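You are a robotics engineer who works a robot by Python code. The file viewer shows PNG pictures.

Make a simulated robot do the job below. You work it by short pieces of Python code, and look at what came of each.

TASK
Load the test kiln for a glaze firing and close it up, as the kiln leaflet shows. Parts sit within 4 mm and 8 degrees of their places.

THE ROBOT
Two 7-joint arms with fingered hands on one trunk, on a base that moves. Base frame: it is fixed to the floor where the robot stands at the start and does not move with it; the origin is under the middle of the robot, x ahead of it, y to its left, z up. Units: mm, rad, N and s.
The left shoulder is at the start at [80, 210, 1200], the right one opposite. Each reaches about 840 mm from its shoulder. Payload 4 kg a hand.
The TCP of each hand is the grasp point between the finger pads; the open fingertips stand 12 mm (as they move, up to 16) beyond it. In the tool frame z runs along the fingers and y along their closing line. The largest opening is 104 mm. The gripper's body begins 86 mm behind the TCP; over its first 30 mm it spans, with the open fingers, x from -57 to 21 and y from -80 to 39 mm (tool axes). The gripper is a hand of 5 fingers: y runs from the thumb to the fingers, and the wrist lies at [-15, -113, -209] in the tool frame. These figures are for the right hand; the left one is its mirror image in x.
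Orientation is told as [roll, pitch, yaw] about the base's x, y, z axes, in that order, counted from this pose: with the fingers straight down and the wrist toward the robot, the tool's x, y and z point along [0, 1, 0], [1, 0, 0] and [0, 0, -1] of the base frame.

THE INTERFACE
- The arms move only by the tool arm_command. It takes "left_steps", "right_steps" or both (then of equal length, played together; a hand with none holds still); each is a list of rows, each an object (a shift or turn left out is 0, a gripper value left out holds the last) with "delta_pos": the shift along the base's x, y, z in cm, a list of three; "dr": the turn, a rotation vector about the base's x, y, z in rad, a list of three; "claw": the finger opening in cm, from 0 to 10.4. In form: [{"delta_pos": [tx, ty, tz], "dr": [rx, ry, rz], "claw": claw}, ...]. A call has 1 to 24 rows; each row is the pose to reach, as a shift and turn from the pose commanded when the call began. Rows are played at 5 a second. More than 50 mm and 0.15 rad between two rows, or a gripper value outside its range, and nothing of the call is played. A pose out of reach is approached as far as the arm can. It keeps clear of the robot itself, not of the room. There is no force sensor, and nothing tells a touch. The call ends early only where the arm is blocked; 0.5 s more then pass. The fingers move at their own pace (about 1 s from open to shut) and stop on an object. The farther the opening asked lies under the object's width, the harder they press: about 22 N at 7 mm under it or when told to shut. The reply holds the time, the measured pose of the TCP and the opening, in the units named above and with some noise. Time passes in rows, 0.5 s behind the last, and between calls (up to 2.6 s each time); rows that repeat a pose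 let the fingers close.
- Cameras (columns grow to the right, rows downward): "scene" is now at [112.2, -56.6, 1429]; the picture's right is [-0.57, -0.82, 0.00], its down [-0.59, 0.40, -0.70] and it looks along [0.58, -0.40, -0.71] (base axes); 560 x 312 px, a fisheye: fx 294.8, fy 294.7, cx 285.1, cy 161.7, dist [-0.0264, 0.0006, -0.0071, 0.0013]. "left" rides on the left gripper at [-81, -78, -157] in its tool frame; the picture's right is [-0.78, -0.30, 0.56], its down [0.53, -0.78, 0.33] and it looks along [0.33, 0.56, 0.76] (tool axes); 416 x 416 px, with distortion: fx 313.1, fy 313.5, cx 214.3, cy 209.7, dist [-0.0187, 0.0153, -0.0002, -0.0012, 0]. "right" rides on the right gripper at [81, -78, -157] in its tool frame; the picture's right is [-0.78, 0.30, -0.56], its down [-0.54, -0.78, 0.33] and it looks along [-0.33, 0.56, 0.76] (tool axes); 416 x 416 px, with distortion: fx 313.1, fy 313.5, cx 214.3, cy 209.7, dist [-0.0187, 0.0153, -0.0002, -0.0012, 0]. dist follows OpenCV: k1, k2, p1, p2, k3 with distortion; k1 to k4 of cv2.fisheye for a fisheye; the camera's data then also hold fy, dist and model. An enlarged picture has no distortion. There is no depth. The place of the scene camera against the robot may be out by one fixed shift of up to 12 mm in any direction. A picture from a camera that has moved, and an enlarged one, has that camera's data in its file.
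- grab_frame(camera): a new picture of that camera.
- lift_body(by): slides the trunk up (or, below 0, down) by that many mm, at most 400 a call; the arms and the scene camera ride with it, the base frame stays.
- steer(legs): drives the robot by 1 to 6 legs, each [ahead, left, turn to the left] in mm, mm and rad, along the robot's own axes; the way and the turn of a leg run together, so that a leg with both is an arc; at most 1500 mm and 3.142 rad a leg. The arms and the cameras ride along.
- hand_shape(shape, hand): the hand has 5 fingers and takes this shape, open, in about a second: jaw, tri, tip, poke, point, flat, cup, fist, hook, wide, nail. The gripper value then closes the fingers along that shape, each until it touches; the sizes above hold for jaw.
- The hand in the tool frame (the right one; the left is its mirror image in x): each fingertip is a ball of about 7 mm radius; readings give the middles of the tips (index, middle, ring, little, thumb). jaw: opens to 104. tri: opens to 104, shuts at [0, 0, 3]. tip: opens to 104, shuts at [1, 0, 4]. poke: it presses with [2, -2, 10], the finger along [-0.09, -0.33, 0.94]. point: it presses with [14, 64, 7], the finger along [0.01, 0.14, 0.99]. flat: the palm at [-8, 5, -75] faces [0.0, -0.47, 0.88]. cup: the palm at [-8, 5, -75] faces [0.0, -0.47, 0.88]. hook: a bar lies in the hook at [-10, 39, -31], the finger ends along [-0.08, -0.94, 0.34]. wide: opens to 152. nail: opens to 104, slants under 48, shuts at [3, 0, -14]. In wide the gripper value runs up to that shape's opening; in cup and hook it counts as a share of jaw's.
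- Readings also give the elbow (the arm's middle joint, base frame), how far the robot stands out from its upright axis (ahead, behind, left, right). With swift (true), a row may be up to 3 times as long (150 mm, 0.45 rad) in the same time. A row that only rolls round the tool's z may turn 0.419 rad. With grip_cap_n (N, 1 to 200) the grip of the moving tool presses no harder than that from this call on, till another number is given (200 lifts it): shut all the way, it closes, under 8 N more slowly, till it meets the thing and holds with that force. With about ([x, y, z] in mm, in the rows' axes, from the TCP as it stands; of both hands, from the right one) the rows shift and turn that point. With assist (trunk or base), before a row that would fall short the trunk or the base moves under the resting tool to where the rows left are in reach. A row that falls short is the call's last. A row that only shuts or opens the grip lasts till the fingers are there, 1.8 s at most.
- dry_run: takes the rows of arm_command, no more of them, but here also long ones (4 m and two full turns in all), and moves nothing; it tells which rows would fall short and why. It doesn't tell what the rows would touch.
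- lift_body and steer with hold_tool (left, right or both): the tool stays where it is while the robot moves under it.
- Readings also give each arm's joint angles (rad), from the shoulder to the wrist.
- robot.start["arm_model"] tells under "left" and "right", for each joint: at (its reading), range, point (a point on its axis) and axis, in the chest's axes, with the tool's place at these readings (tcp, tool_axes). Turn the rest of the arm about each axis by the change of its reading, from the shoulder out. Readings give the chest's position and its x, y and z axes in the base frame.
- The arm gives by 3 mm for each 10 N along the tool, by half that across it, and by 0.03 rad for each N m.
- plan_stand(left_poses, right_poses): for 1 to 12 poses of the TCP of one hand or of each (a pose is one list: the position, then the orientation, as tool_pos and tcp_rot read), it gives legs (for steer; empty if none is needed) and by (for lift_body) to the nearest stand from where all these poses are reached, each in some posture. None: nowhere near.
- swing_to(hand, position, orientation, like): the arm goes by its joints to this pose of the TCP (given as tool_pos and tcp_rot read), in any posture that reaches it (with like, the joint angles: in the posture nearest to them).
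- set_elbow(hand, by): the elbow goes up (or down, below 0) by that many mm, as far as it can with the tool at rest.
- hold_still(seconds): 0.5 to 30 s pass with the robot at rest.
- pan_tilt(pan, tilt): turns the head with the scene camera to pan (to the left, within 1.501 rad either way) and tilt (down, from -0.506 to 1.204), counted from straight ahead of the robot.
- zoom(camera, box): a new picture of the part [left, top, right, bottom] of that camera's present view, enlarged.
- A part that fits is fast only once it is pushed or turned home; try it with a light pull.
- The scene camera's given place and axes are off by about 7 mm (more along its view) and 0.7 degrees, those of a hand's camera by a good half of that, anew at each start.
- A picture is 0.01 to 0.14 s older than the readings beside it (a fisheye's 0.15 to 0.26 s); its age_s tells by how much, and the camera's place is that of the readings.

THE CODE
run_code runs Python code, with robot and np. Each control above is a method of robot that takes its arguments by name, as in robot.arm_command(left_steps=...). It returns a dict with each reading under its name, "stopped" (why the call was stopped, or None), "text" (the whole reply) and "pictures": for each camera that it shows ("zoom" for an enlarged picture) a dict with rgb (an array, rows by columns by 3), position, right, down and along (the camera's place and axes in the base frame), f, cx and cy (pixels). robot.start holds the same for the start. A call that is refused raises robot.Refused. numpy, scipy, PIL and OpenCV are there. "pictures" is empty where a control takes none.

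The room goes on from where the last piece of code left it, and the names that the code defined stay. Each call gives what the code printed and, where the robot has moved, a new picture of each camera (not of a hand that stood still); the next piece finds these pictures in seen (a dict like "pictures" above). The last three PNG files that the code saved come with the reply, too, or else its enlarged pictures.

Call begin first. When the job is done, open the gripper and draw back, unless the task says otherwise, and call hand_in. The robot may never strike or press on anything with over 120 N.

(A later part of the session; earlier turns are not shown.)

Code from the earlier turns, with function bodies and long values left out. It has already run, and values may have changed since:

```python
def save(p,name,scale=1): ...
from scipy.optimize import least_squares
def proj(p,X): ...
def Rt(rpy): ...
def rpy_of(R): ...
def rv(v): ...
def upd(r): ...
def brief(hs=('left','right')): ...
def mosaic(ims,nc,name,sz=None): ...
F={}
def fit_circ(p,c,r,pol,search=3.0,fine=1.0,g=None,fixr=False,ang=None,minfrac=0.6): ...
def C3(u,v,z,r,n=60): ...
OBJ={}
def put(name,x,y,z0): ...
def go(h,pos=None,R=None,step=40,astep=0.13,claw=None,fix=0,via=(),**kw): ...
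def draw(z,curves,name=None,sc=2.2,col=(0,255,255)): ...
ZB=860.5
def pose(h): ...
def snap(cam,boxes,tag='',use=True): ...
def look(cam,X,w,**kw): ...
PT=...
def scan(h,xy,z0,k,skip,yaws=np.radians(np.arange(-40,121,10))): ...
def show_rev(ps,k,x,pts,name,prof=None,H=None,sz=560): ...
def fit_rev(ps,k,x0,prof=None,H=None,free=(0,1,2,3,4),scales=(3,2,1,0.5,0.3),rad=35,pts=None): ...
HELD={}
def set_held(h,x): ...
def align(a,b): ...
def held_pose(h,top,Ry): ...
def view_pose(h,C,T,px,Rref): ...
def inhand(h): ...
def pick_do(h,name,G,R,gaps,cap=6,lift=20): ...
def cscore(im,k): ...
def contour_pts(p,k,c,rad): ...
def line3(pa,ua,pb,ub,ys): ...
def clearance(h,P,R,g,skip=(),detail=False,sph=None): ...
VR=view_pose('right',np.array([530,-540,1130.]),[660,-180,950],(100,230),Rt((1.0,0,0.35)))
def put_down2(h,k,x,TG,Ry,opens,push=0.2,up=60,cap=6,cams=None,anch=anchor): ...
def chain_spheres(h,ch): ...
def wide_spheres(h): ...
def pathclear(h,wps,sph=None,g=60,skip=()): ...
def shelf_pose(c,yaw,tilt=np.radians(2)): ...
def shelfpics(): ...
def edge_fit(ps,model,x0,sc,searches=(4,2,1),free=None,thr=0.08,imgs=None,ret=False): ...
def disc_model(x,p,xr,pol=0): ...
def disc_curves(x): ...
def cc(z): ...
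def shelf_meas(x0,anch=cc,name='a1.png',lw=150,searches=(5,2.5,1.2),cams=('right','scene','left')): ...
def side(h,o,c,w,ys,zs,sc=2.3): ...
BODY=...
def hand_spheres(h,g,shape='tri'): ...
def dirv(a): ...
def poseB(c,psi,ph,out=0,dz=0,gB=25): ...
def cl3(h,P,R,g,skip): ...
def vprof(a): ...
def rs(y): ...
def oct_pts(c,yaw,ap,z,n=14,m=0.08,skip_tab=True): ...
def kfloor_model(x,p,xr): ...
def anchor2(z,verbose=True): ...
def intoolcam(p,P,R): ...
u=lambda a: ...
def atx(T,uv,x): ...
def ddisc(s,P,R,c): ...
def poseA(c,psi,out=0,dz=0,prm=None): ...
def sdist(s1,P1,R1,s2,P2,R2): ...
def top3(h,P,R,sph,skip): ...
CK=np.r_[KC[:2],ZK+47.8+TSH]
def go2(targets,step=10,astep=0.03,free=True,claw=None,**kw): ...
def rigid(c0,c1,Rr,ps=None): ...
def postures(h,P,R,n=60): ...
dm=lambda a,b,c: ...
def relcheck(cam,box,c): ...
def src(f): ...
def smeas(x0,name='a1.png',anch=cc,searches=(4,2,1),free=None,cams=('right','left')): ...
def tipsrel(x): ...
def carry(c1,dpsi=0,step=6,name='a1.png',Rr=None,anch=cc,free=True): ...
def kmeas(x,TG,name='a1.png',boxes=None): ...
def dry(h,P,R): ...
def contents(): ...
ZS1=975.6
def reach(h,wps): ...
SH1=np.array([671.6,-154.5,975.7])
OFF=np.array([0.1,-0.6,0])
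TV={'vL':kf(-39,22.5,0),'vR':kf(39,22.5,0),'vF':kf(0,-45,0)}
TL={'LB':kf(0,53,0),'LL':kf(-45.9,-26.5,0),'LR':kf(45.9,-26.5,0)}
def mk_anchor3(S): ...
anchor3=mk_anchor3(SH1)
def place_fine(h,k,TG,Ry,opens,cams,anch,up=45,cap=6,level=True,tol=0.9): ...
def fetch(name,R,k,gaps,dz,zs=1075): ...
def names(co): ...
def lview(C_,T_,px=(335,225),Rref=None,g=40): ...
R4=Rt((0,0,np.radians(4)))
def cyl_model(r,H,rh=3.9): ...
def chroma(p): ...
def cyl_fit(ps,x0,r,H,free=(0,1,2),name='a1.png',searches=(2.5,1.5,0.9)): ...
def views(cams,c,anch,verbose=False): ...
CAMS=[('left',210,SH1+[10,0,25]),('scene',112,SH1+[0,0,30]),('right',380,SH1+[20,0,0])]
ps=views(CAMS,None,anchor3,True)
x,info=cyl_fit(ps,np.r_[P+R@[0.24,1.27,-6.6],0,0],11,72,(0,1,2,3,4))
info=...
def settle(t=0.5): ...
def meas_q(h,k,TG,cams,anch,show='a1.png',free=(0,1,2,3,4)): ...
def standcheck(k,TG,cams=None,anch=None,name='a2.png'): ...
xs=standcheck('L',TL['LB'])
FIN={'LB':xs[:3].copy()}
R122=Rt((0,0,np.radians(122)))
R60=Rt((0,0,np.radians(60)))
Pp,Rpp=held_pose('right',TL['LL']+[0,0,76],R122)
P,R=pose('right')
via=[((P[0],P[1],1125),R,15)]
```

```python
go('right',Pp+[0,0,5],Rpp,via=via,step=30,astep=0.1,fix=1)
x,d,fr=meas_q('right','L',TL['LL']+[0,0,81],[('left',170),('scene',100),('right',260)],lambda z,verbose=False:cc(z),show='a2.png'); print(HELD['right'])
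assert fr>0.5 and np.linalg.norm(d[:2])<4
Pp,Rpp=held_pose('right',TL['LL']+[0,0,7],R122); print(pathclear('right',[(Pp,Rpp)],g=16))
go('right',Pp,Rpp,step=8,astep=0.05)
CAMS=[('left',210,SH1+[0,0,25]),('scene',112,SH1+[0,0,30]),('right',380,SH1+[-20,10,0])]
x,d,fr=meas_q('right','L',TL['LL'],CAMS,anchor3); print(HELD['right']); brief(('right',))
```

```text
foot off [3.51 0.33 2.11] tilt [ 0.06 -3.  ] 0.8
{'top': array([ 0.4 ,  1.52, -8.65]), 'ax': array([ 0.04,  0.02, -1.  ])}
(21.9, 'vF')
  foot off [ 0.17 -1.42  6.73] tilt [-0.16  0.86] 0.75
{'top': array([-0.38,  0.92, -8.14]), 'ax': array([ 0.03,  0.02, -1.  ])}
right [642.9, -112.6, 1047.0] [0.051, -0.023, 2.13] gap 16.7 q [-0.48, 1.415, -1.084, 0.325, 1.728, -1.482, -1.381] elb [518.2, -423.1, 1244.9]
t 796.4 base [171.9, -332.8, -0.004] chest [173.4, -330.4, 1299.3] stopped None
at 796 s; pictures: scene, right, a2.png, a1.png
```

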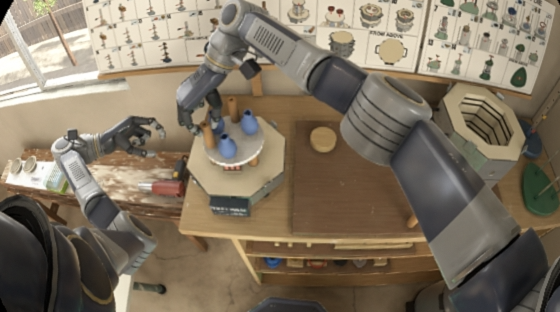

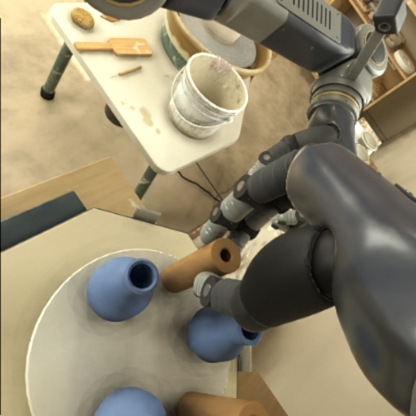

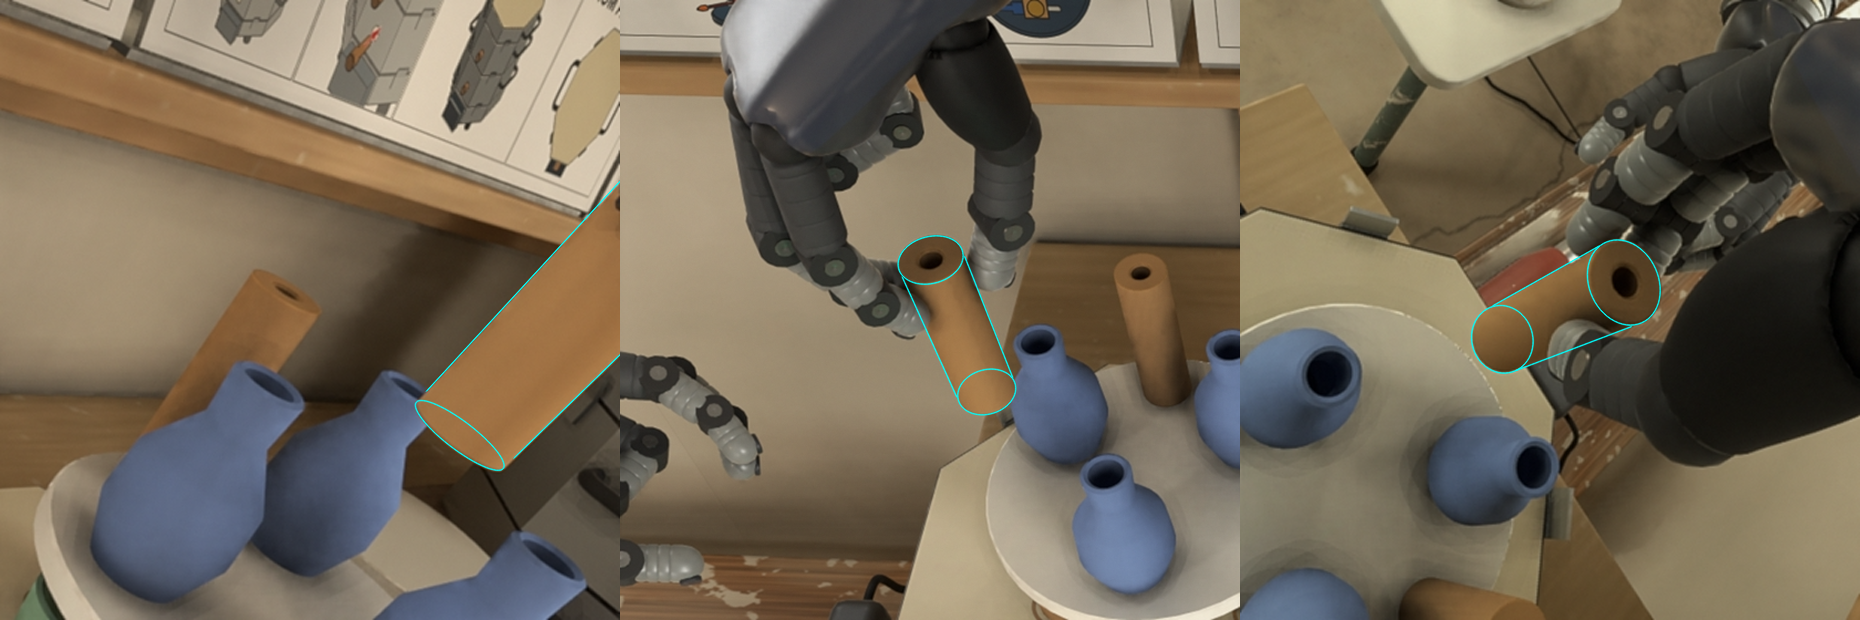

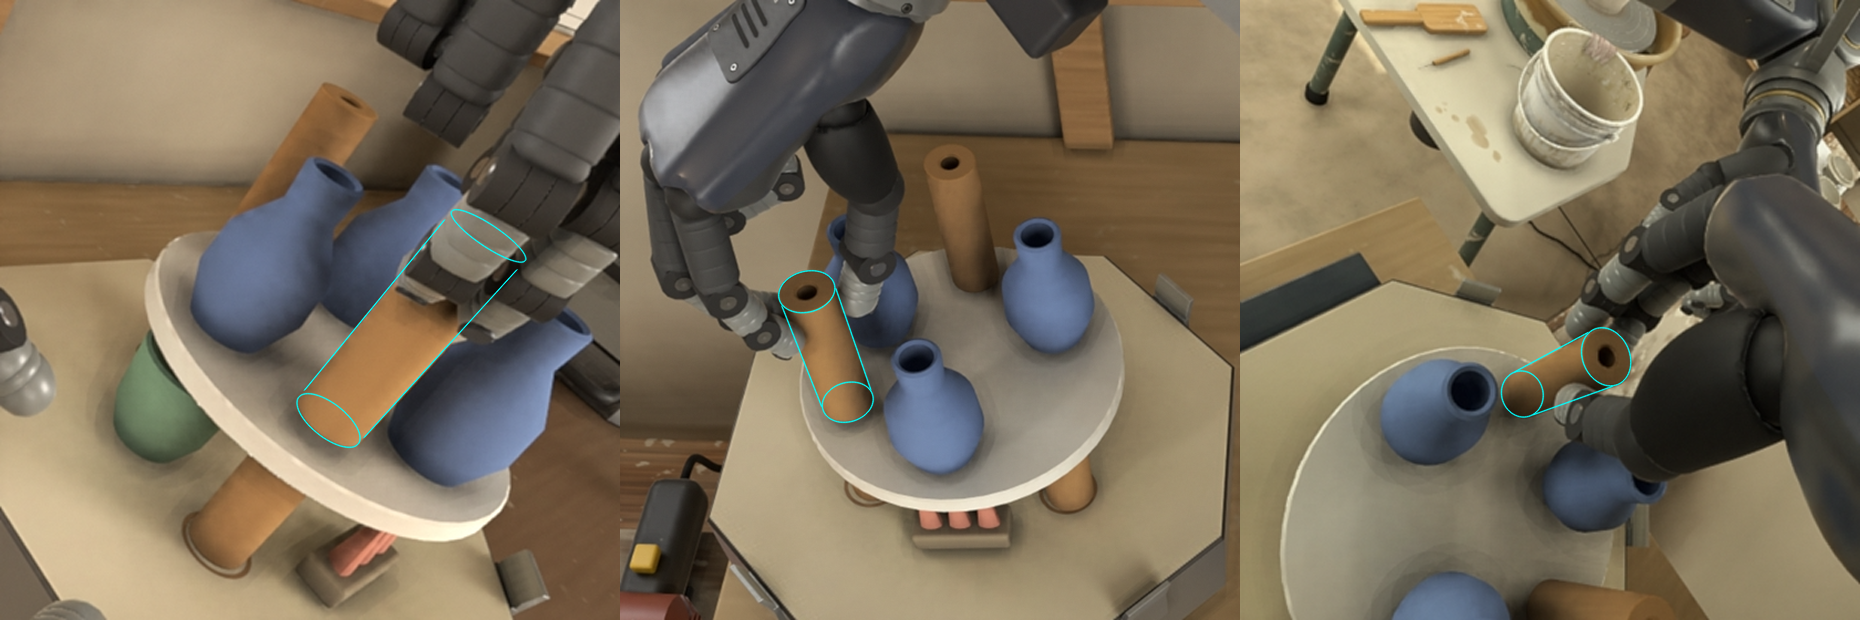

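```python
place_fine('right','L',TL['LL'],R122,[22,28],CAMS,anchor3,up=50)
xs=standcheck('L',TL['LL']); put('LL',xs[0],xs[1],ZS1); FIN['LL']=xs[:3].copy(); brief(('right',))
```

```text
foot off [ 1.04 -2.42  6.99] tilt [-1.61 -0.05] 0.73
  foot off [0.98 0.35 4.24] tilt [-0.06 -0.27] 0.73
  foot off [-0.86 -0.37  2.28] tilt [ 0.06 -0.36] 0.74
  foot off [-1.29  0.21  1.14] tilt [0.44 1.15] 0.7
  foot off [1.39 0.19 1.67] tilt [0.5  1.07] 0.72
  foot off [-0.69  0.2   1.87] tilt [0.5  0.91] 0.74
  foot off [-0.36 -0.53  0.38] tilt [-0.28  1.17] 0.77
open 26.9
stands off by [-0.19 -0.53  0.35] inl 0.76
right [642.8, -114.6, 1089.0] [0.031, -0.048, 2.13] gap 27.0 q [-0.44, 1.457, -1.04, 0.407, 1.717, -1.522, -1.318] elb [529.0, -432.5, 1255.5]
t 808.8 base [171.9, -332.8, -0.004] chest [173.3, -330.5, 1299.3] stopped None
at 809 s; pictures: scene, right, a1.png, a2.png
```

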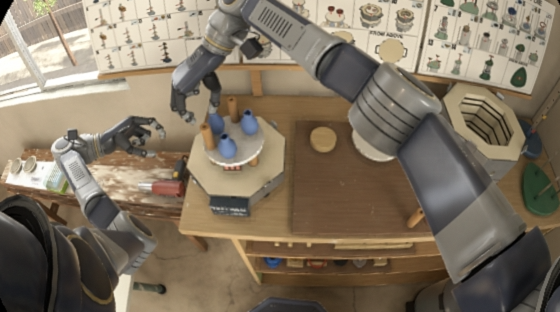

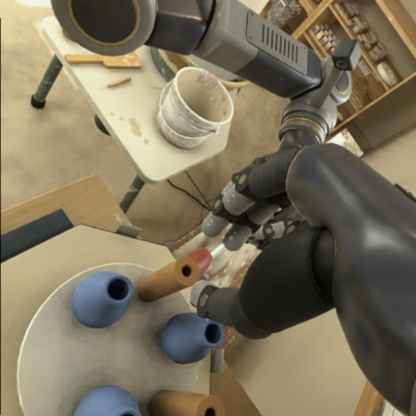

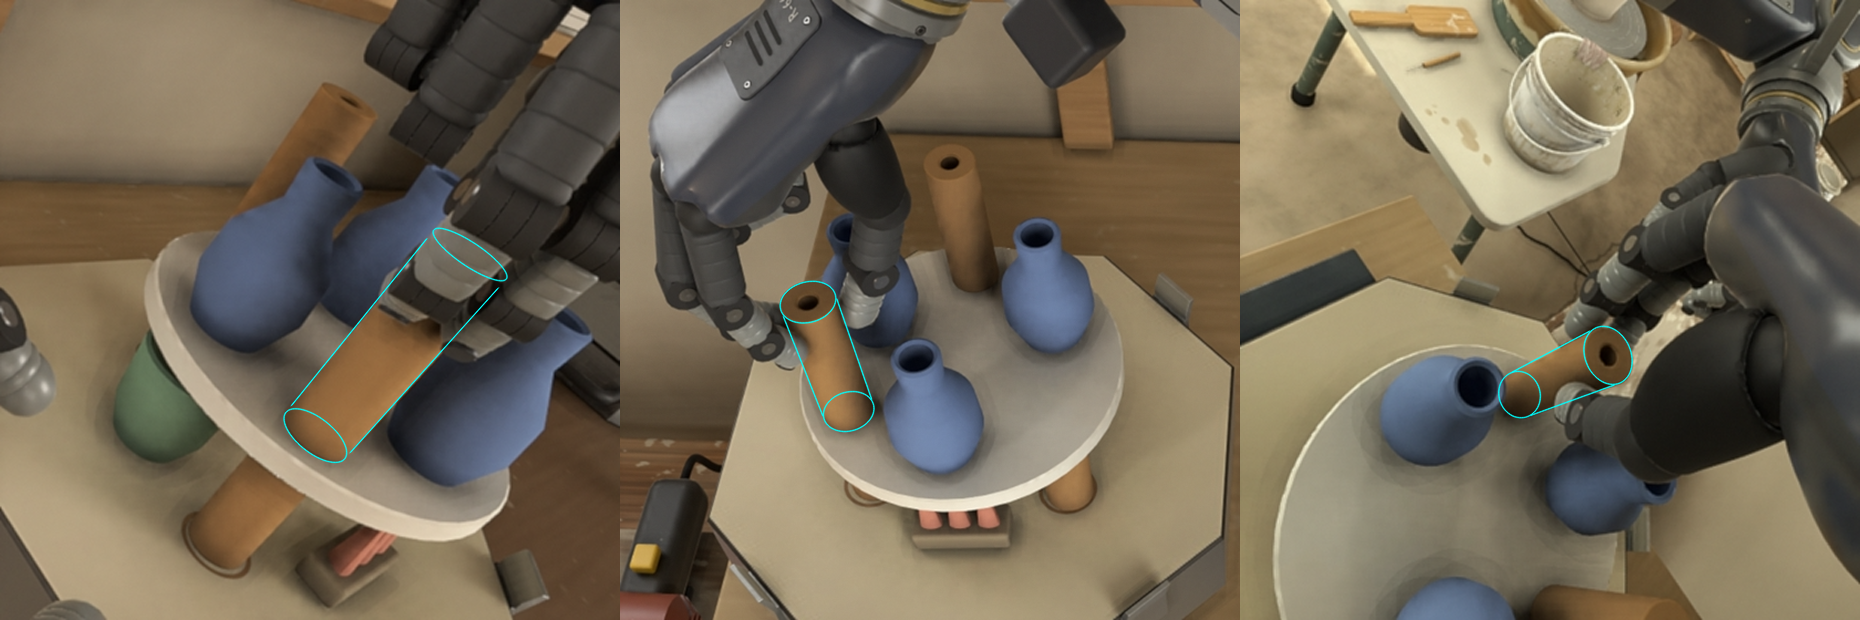

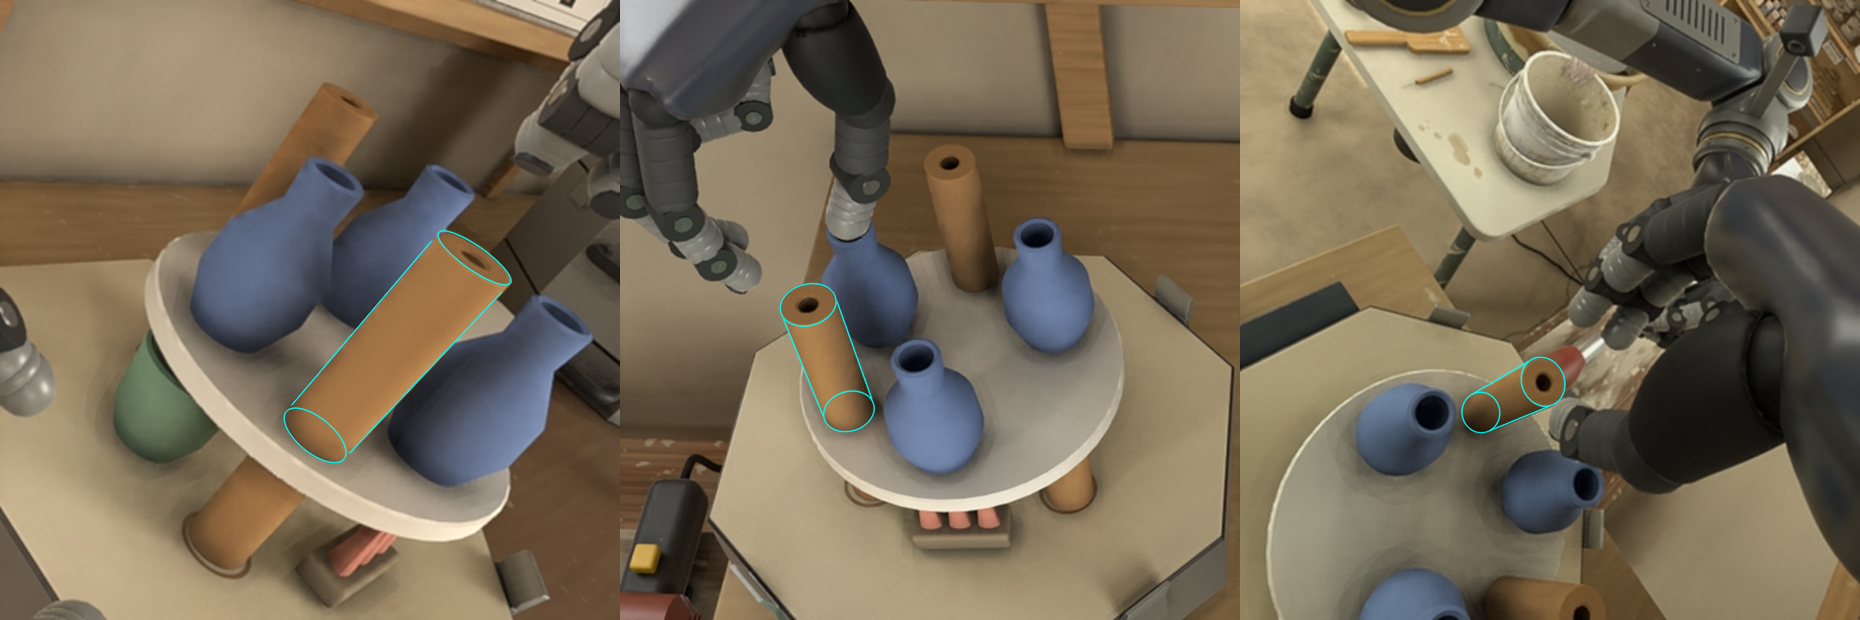

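```python
R40=Rt((0,0,np.radians(40))); R65=Rt((0,0,np.radians(65)))
fetch('L3',R40,'L',[20,13.5],-8,zs=1115)
HELD['right']=dict(top=np.array([0.2,1.3,-7.5]),ax=np.array([0,0,-1.]))
Pp,Rpp=held_pose('right',TL['LR']+[0,0,76],R65); P,R=pose('right'); via=[((P[0],P[1],1120),R,15)]
pc=pathclear('right',via+[(Pp,Rpp),(Pp-[0,0,76],Rpp)],g=29); print(pc); assert pc[0]>8
go('right',Pp,Rpp,via=via,step=30,astep=0.1,fix=1)
x,d,fr=meas_q('right','L',TL['LR']+[0,0,76],[('left',170),('scene',100),('right',260)],lambda z,verbose=False:cc(z),show='a2.png'); print(HELD['right'])
assert fr>0.5 and np.linalg.norm(d[:2])<5
Pp,Rpp=held_pose('right',TL['LR']+[0,0,7],R65); print(pathclear('right',[(Pp,Rpp)],g=16))
go('right',Pp,Rpp,step=8,astep=0.05)
CAMS=[('left',210,SH1+[0,0,25]),('scene',112,SH1+[0,0,30]),('right',380,SH1+[-10,-20,0])]
x,d,fr=meas_q('right','L',TL['LR'],CAMS,anchor3); print(HELD['right']); brief(('right',))
```

```text
seen (array([ 544.71, -598.09,  932.5 ]), np.float64(3.986049644080507), 0.05240586577853803, 1.0, 0.46073589490566214) delta [0.02 0.17 0.  ]
clear (41.3, 'b1')
20 gap 19.4 [[7.6, 14.5, 2.7], [-9.2, 15.5, 3.1], [0.3, -17.2, 2.9]]
13.5 gap 17.0 [[9.9, 15.3, 4.3], [-8.8, 14.4, 4.1], [0.3, -17.2, 2.9]]
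gap 15.5
(12.7, 'vR')
  foot off [-1.87 -0.19 -1.8 ] tilt [0.02 2.59] 0.81
{'top': array([-1.24,  1.3 , -6.84]), 'ax': array([-0.04,  0.02, -1.  ])}
(17.1, 'vF')
  foot off [0.71 1.02 7.28] tilt [ 0.13 -0.68] 0.84
{'top': array([-0.3 ,  1.68, -7.35]), 'ax': array([-0.03,  0.01, -1.  ])}
right [647.6, -202.3, 1047.4] [-0.041, -0.015, 1.141] gap 14.9 q [0.119, 1.225, -1.318, 1.449, 1.08, -1.11, 0.108] elb [524.9, -596.1, 1191.8]
t 831.8 base [171.9, -332.8, -0.004] chest [173.3, -331.8, 1297.1] stopped None
at 832 s; pictures: scene, right, a2.png, a1.png
```

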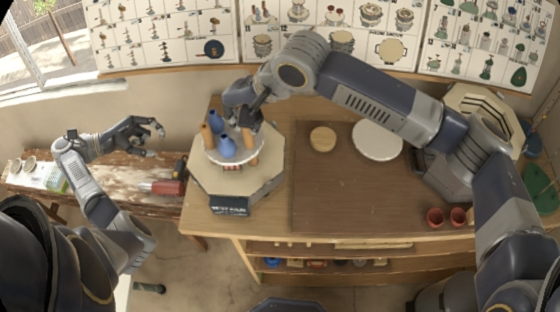

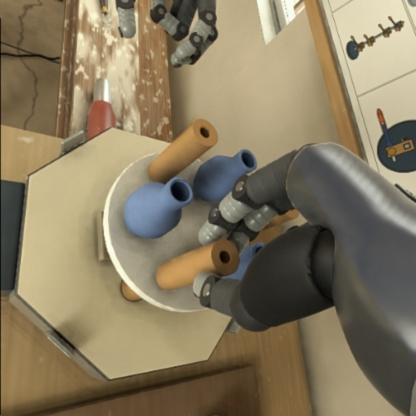

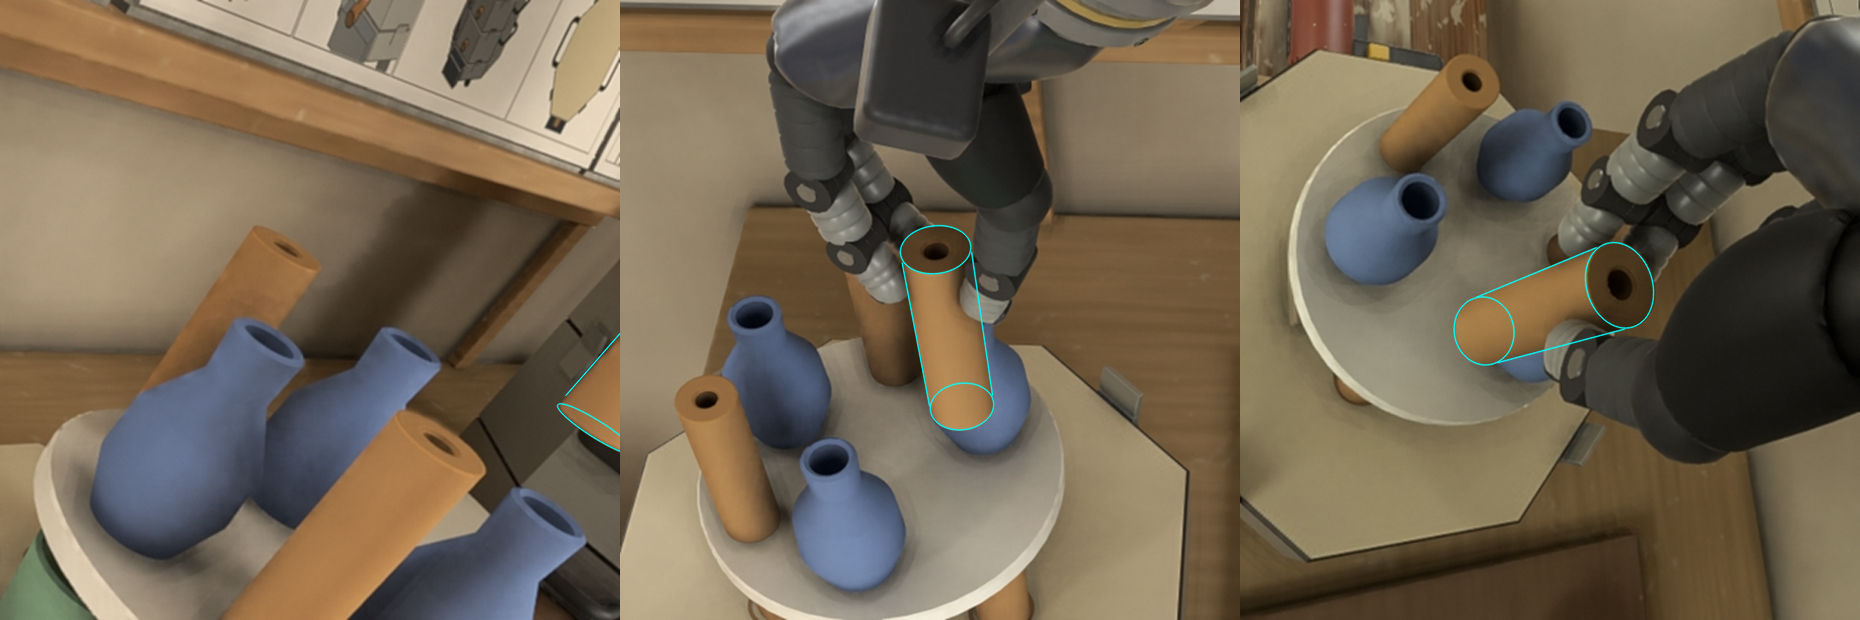

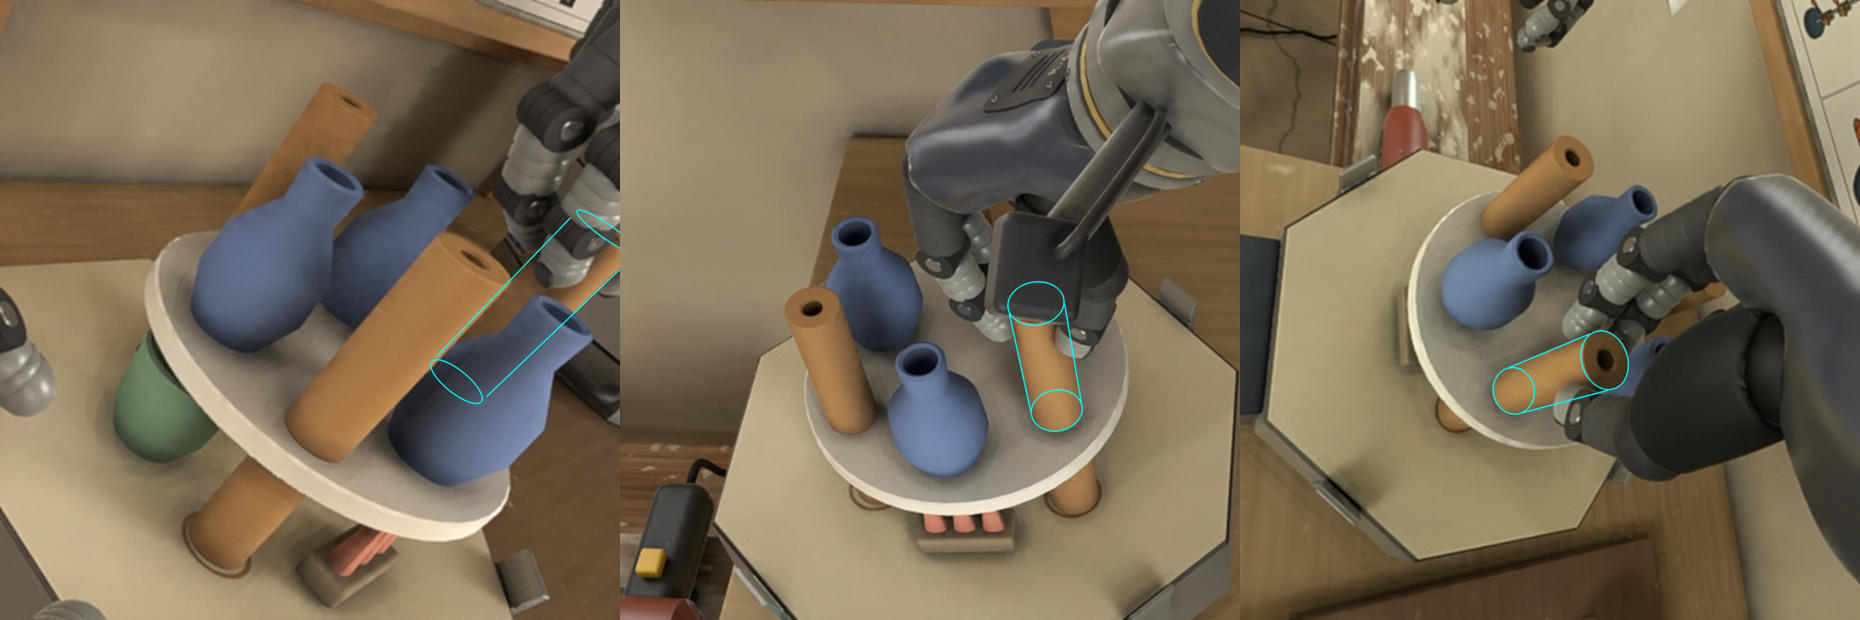

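```python
place_fine('right','L',TL['LR'],R65,[22,28],CAMS,anchor3,up=50)
xs=standcheck('L',TL['LR']); put('LR',xs[0],xs[1],ZS1); FIN['LR']=xs[:3].copy()
go('right',*VR,via=[(np.array([620,-380,1110.]),R65),(VR[0]+[0,0,50],VR[1])],step=30,astep=0.1); settle()
ps=views([('left',210,SH1+[0,0,25]),('scene',112,SH1+[0,0,30]),('right',200,SH1+[0,0,25])],None,anchor2,True)
def level2(ps,name):
    cur=[]
    for k in TL: cur+=[C3(*TL[k][:2],TL[k][2]-z,11) for z in(0,72)]
    for k in TV: cur+=[C3(*TV[k][:2],TV[k][2]+0.3,10),C3(*TV[k][:2],TV[k][2]+0.3,6.9)]
    mosaic([draw(p,cur+disc_curves(np.r_[SH1,0,0]),sc=650/p['rgb'].shape[0]) for p in ps],3,name)
level2(ps,'a1.png')
xx,info=edge_fit(ps,dm,np.r_[SH1,0,0],[1,1,1,.014,.014],(3,1.5,1)); print('shelf',xx[:3]-CK,np.degrees(xx[3:]),info)
for k in TL:
    x,info=cyl_fit(ps,np.r_[TL[k],0,0],11,72,(0,1,2),None); print(k,x[:3]-TL[k]+OFF,info[:2])
for k in TV:
    f=fit_circ(ps[1],TV[k]+[0,0,0.3],6.9,1,search=3,fine=0.9,minfrac=0.4); print(k,f[0]-TV[k]+OFF)
```

```text
foot off [0.66 0.96 7.5 ] tilt [ 0.07 -0.63] 0.82
  foot off [ 0.1  -0.53  2.96] tilt [ 0.18 -0.64] 0.81
  foot off [ 0.9  -0.4   0.73] tilt [ 0.11 -0.58] 0.86
  foot off [-0.71  0.43  1.1 ] tilt [ 0.02 -0.42] 0.79
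  foot off [-0.37  0.44  2.23] tilt [ 0.05 -0.57] 0.8
  foot off [-0.65 -0.1   0.63] tilt [ 0.13 -0.8 ] 0.83
open 27.2
stands off by [-0.75  0.13  0.44] inl 0.79
left anchor2 [0.06 0.54] (19, 19)
scene anchor2 [0.59 0.46] (35, 45)
right anchor2 [ 1.3  -2.39] (25, 38)
shelf [ 0.49 -1.14  0.79] [-0.15 -0.16] (171, 188, [75, 70, 43])
LB [0.85 0.29 0.21] (228, 291)
LL [ 0.05 -0.97  0.17] (300, 364)
LR [-0.41 -0.64  0.62] (328, 398)
vL [0.47 0.46 0.3 ]
vR [ 0.68 -0.81  0.3 ]
vF [1.05 0.46 0.3 ]
at 849 s; pictures: scene, right, a2.png, a1.png
```

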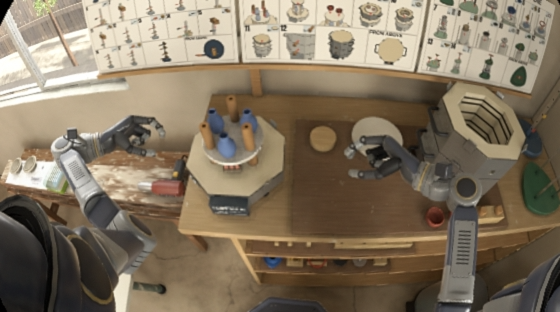

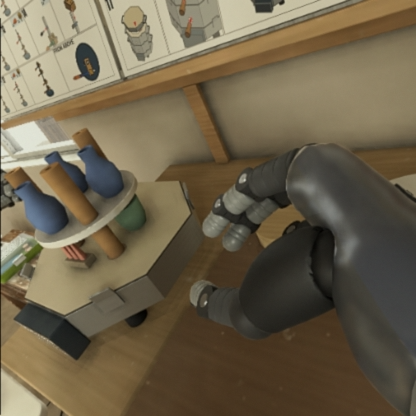

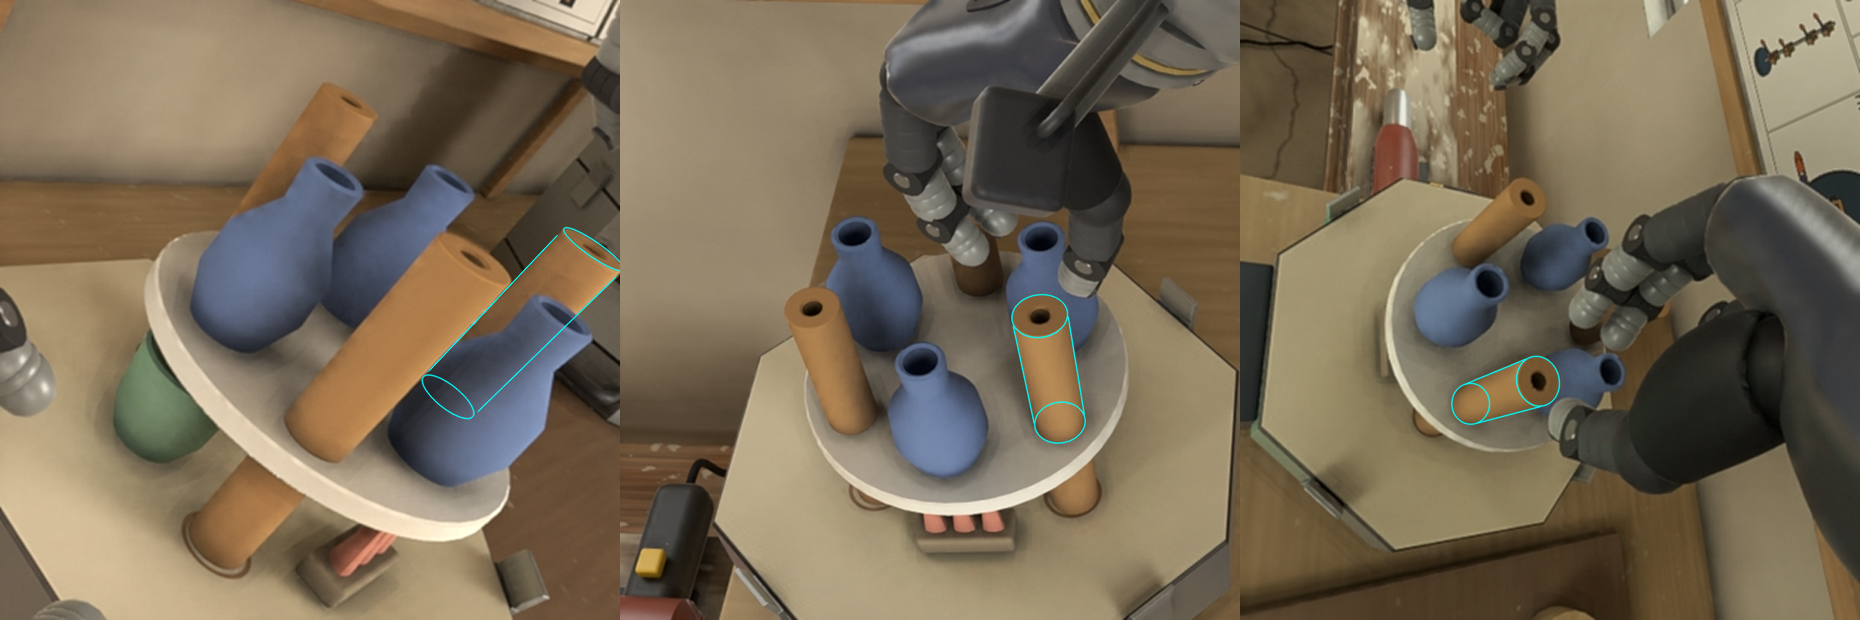

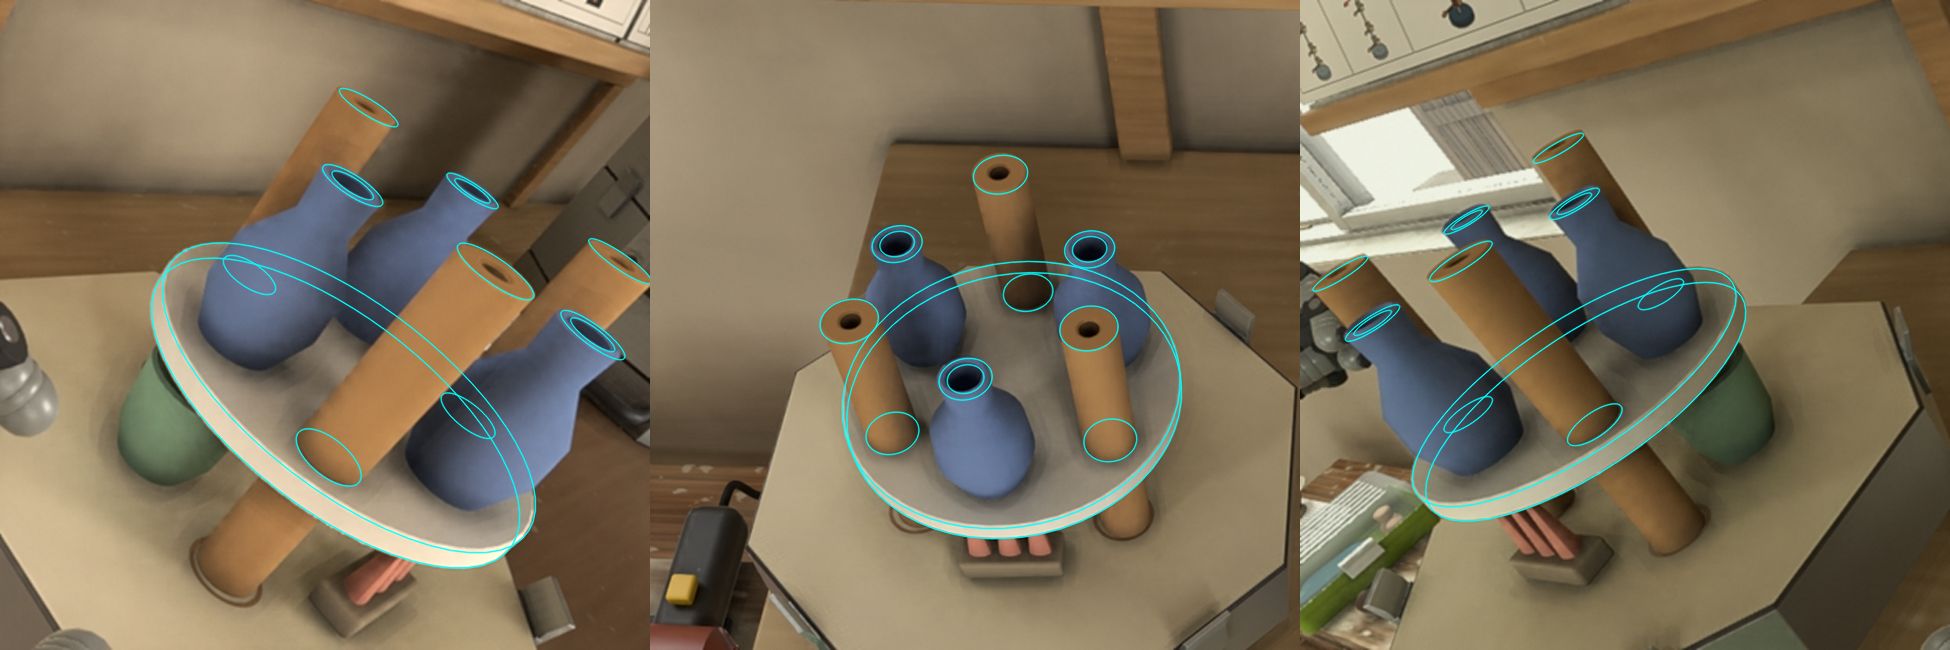

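```python
print(OBJ['rings']); print(BODY)
Pv,Rv=view_pose('right',np.array([600,-380,1130.]),np.array([735,-640,950.]),(130,150),Rt((0.0,-0.5,-1.2)))
print(Pv,rpy_of(Rv)); wp=[(np.array([590,-430,1040.]),Rt((0,-0.3,0))),(Pv,Rv)]
print(reach('right',wp),pathclear('right',wp,g=27))
```

```text
[(np.float64(735.0), np.float64(-764.0), 131, 861.4, 1080), (np.float64(705.0), np.float64(-904.0), 15, 861.4, 1050), (np.float64(689.0), np.float64(-624.0), 15, 861.4, 1050), (np.float64(743.0), np.float64(-904.0), 15, 861.4, 1050), (np.float64(727.0), np.float64(-624.0), 15, 861.4, 1050), (np.float64(781.0), np.float64(-904.0), 15, 861.4, 1050), (np.float64(765.0), np.float64(-624.0), 15, 861.4, 1050)]
[[(6, 22, -88, 15), (6, 0, -105, 18), (0.1999999999999993, -25, -122, 24)], [(-18, 22, -88, 15), (-18, 0, -105, 18), (-16.6, -25, -122, 24)], [(-42, 22, -88, 15), (-42, 0, -105, 18), (-33.4, -25, -122, 24)], [(-15, -30, -126, 28), (-15, -52, -145, 37), (-15, -80, -180, 41), (-15, -113, -209, 58)], [(85, -84, -166, 28), (30, -85, -175, 16)]]
[ 592.94 -530.38 1009.63] [ 0.06 -0.38 -1.12]
True (68.8, 'rings')
at 849 s; pictures: scene
```

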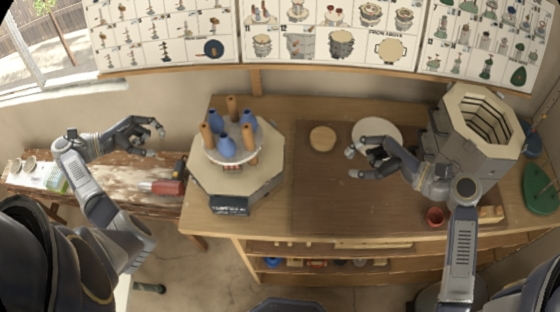

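```python
go('right',Pv,Rv,via=wp[:1],step=30,astep=0.1,fix=1); settle()
PRS=[cc(snap('right',[[0,0,300,300]])[0]),cc(look('scene',np.array([735,-740,960.]),170))]
save(PRS[0],'a1.png',1.3); save(PRS[1],'a2.png',1.3); brief(('right',)); print(PRS[0]['rgb'].shape,PRS[1]['rgb'].shape)
```

```text
right [593.4, -530.3, 1009.4] [0.061, -0.381, -1.124] gap 27.2 q [1.487, -0.468, -1.829, 1.887, -1.438, -1.508, 1.127] elb [218.8, -414.1, 1028.4]
t 855.5 base [171.9, -332.8, -0.004] chest [171.6, -330.2, 1296.9] stopped None
(416, 416, 3) (560, 560, 3)
at 856 s; pictures: scene, right, a1.png, a2.png
```

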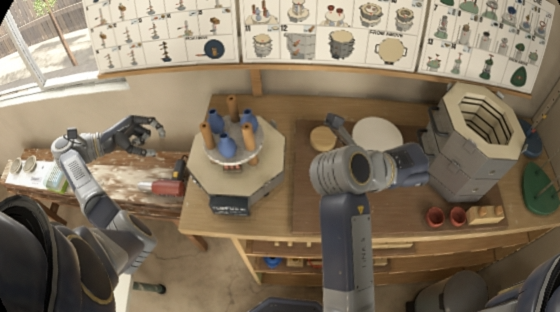

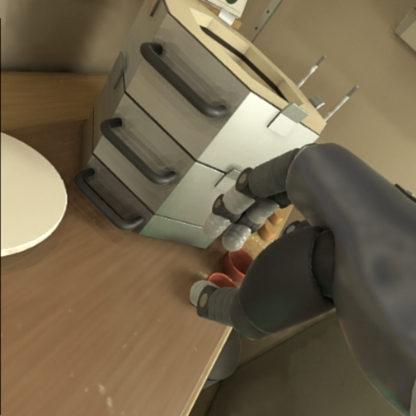

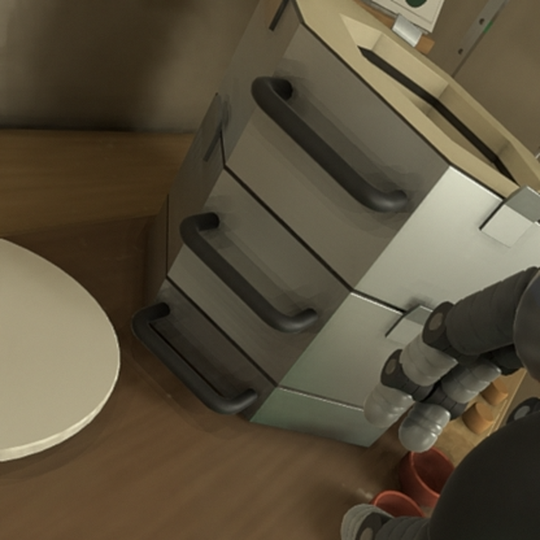

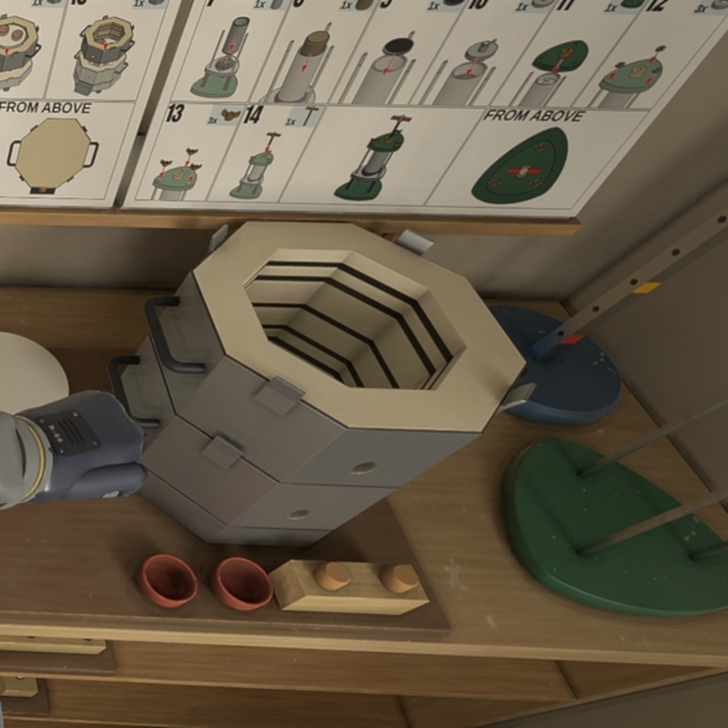

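```python
def octv(c,yaw,ap,z): return np.array([np.r_[c[0],c[1],z]+dirv(yaw+np.pi/8+i*np.pi/4)*ap/np.cos(np.pi/8) for i in range(9)])
def handle_curve(c,yaw,z,side,ho,hl,rb=10):
    f_=dirv(yaw); s=dirv(yaw+side*np.pi/2); C=np.r_[c[0],c[1],z]; pts=[C+s*120-f_*hl]
    for a in np.linspace(0,np.pi/2,5): pts.append(C+s*(ho-rb+rb*np.sin(a))-f_*(hl-rb+rb*np.cos(a)))
    for a in np.linspace(np.pi/2,0,5): pts.append(C+s*(ho-rb+rb*np.sin(a))+f_*(hl-rb+rb*np.cos(a)))
    pts.append(C+s*120+f_*hl); return np.array(pts)
SK=dict(c=np.array([735,-764.]),yaw=np.radians(4),zl=892,z1=979,z2=1066.5,ai=82,ho=146,hl=38,hz=[876,940,1027])
def stack_curves(S):
    cur=[octv(S['c'],S['yaw'],120,z) for z in(ZB,S['zl'],S['z1'],S['z2'])]+[octv(S['c'],S['yaw'],S['ai'],S['z2'])]
    cur+=[np.array([a,b]) for a,b in zip(cur[0],cur[3])]
    cur+=[handle_curve(S['c'],S['yaw'],z,1,S['ho'],S['hl']) for z in S['hz']]; return cur
PRS.append(cc(snap('right',[[70,20,250,200]])[0])); PRS.append(cc(snap('right',[[60,100,220,260]])[0])); PRS.append(cc(look('scene',np.array([700,-740,980.]),115)))
mosaic([draw(p,stack_curves(SK),sc=900/p['rgb'].shape[0]) for p in (PRS[0],PRS[4])],2,'a1.png')
```

```text
at 856 s; pictures: a1.png
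```

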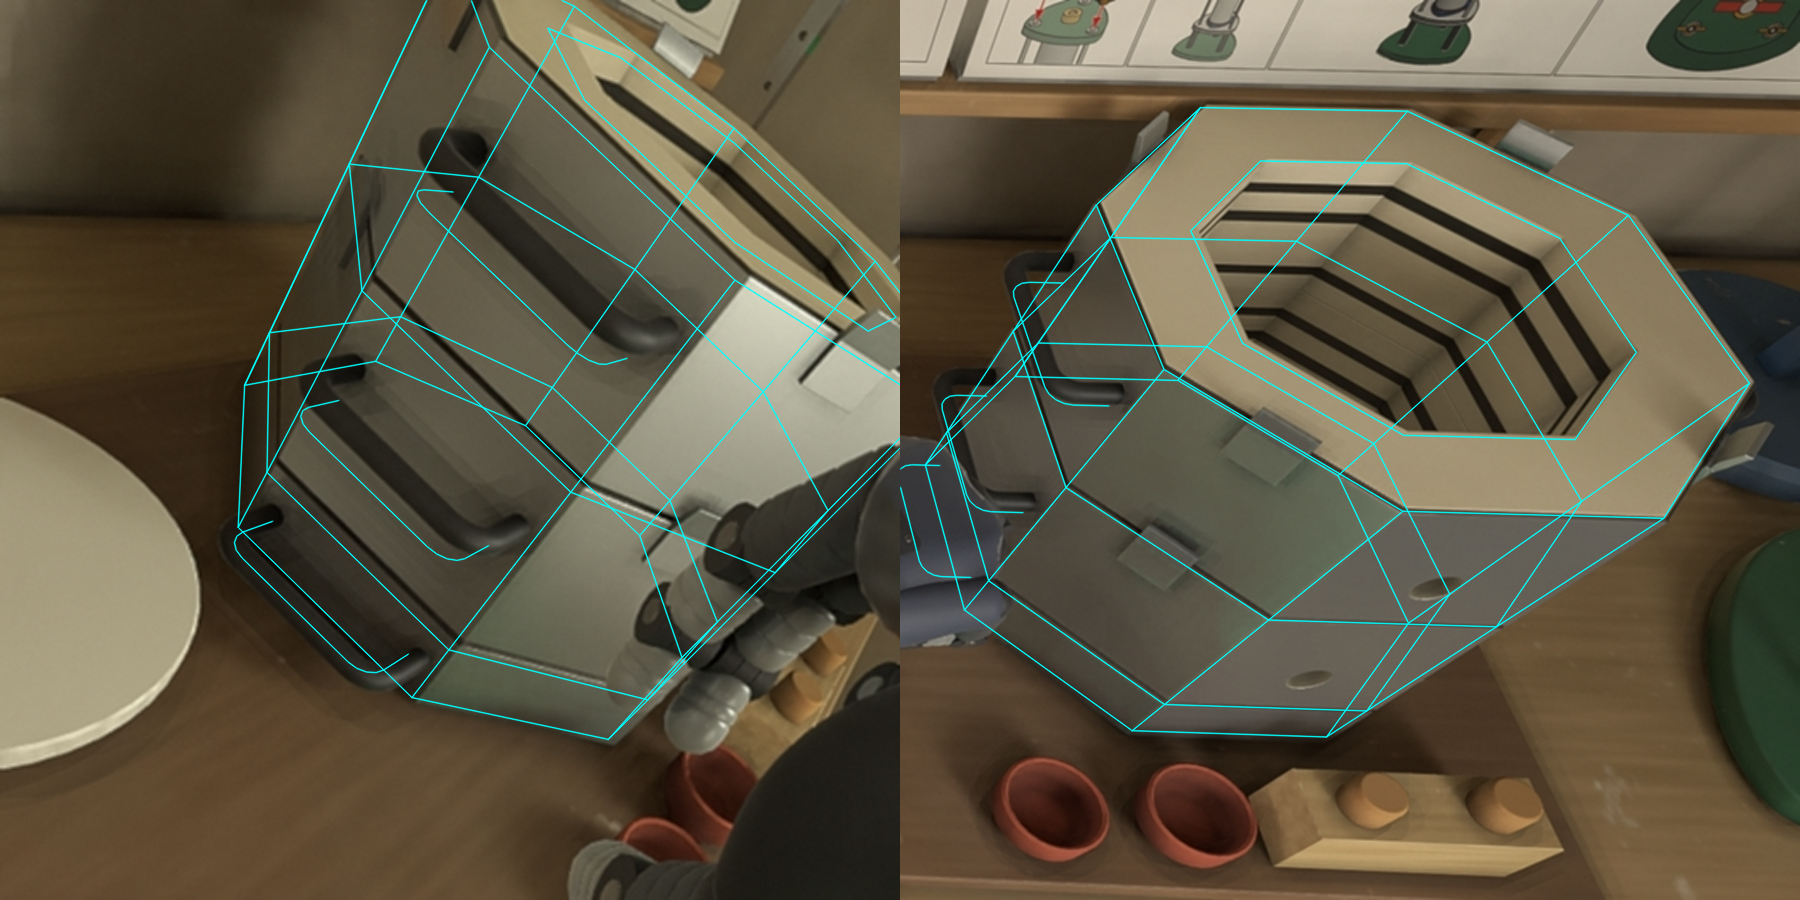

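```python
def px(p,uv,sz=900,ox=0): s=sz/p['rgb'].shape[0]; return (np.array(uv,float)-[ox,0]+.5)/s-.5
pr_,ps_=PRS[0],PRS[4]
# vertex index i: angle yaw+22.5+45i ; left face between i=1 (back) and i=2 (front)
obs=[(pr_,0,2,'z2',(751,277)),(pr_,0,1,'z2',(503,40)),(pr_,0,2,'z1',(585,484)),(pr_,0,1,'z1',(372,279)),(pr_,0,2,'zl',(457,643)),(pr_,0,1,'zl',(278,461)),(pr_,0,2,'zb',(416,698)),
 (ps_,900,2,'z2',(1164,370)),(ps_,900,1,'z2',(1099,204)),(ps_,900,3,'z2',(1404,512)),(ps_,900,4,'z2',(1665,518)),(ps_,900,5,'z2',(1753,383)),(ps_,900,6,'z2',(1631,214)),(ps_,900,7,'z2',(1411,109)),(ps_,900,0,'z2',(1203,105)),(ps_,900,2,'z1',(1067,487)),(ps_,900,3,'z1',(1269,620))]
hob=[(pr_,0,2,(470,190)),(pr_,0,2,(590,308)),(pr_,0,1,(345,410)),(pr_,0,1,(450,516)),(pr_,0,0,(255,572)),(pr_,0,0,(350,665)),(ps_,900,2,(1020,297)),(ps_,900,2,(1044,365)),(ps_,900,1,(948,412)),(ps_,900,1,(968,478))]
leg=[(pr_,0,2,-1,(478,152)),(pr_,0,2,0,(668,333)),(pr_,0,1,-1,(355,367)),(pr_,0,1,0,(518,524)),(pr_,0,0,0,(420,659)),(pr_,0,0,-1,(274,517)),(ps_,900,2,-1,(1070,262)),(ps_,900,2,0,(1120,393)),(ps_,900,1,-1,(990,378)),(ps_,900,1,0,(1030,500))]
def mkS(v): return dict(c=v[:2],yaw=v[2]/100,zl=v[3],z1=v[4],z2=v[5],zb=ZB,ai=80,ho=v[6],hl=v[7],hz=list(v[8:11]))
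def resS(v):
    S=mkS(v); r=[]
    for p,ox,i,zk,uv in obs: r+=list(proj(p,octv(S['c'],S['yaw'],120,S[zk])[i])-px(p,uv,900,ox))
    for p,ox,j,uv in hob:
        hc=handle_curve(S['c'],S['yaw'],S['hz'][j],1,S['ho'],S['hl']); a,b=proj(p,hc[5]),proj(p,hc[6]); t=(b-a)/np.linalg.norm(b-a); q=px(p,uv,900,ox)-a; r.append(t[0]*q[1]-t[1]*q[0])
    for p,ox,j,e,uv in leg: r+=list(0.5*(proj(p,handle_curve(S['c'],S['yaw'],S['hz'][j],1,S['ho'],S['hl'])[e])-px(p,uv,900,ox)))
    return np.array(r)
s=least_squares(resS,[735,-764,7,892,979,1066.5,146,38,876,950,1037],loss='soft_l1'); SK=mkS(s.x); print(SK,np.degrees(SK['yaw']),np.abs(s.fun).mean())
mosaic([draw(p,stack_curves(SK),sc=900/p['rgb'].shape[0]) for p in (PRS[0],PRS[4])],2,'a1.png'); mosaic([draw(p,stack_curves(SK)[-3:],sc=900/p['rgb'].shape[0]) for p in (PRS[2],PRS[3])],2,'a2.png')
```

```text
{'c': array([ 730.71, -760.56]), 'yaw': np.float64(0.06795075034205375), 'zl': np.float64(902.3493232598083), 'z1': np.float64(986.1878835390679), 'z2': np.float64(1070.9015511963094), 'zb': 860.5, 'ai': 80, 'ho': np.float64(149.40433043733736), 'hl': np.float64(39.74245867973332), 'hz': [np.float64(882.5221927796497), np.float64(958.8886607188352), np.float64(1042.4581237173927)]} 3.893291209346815 0.8063061357787932
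at 856 s; pictures: a1.png, a2.png
```

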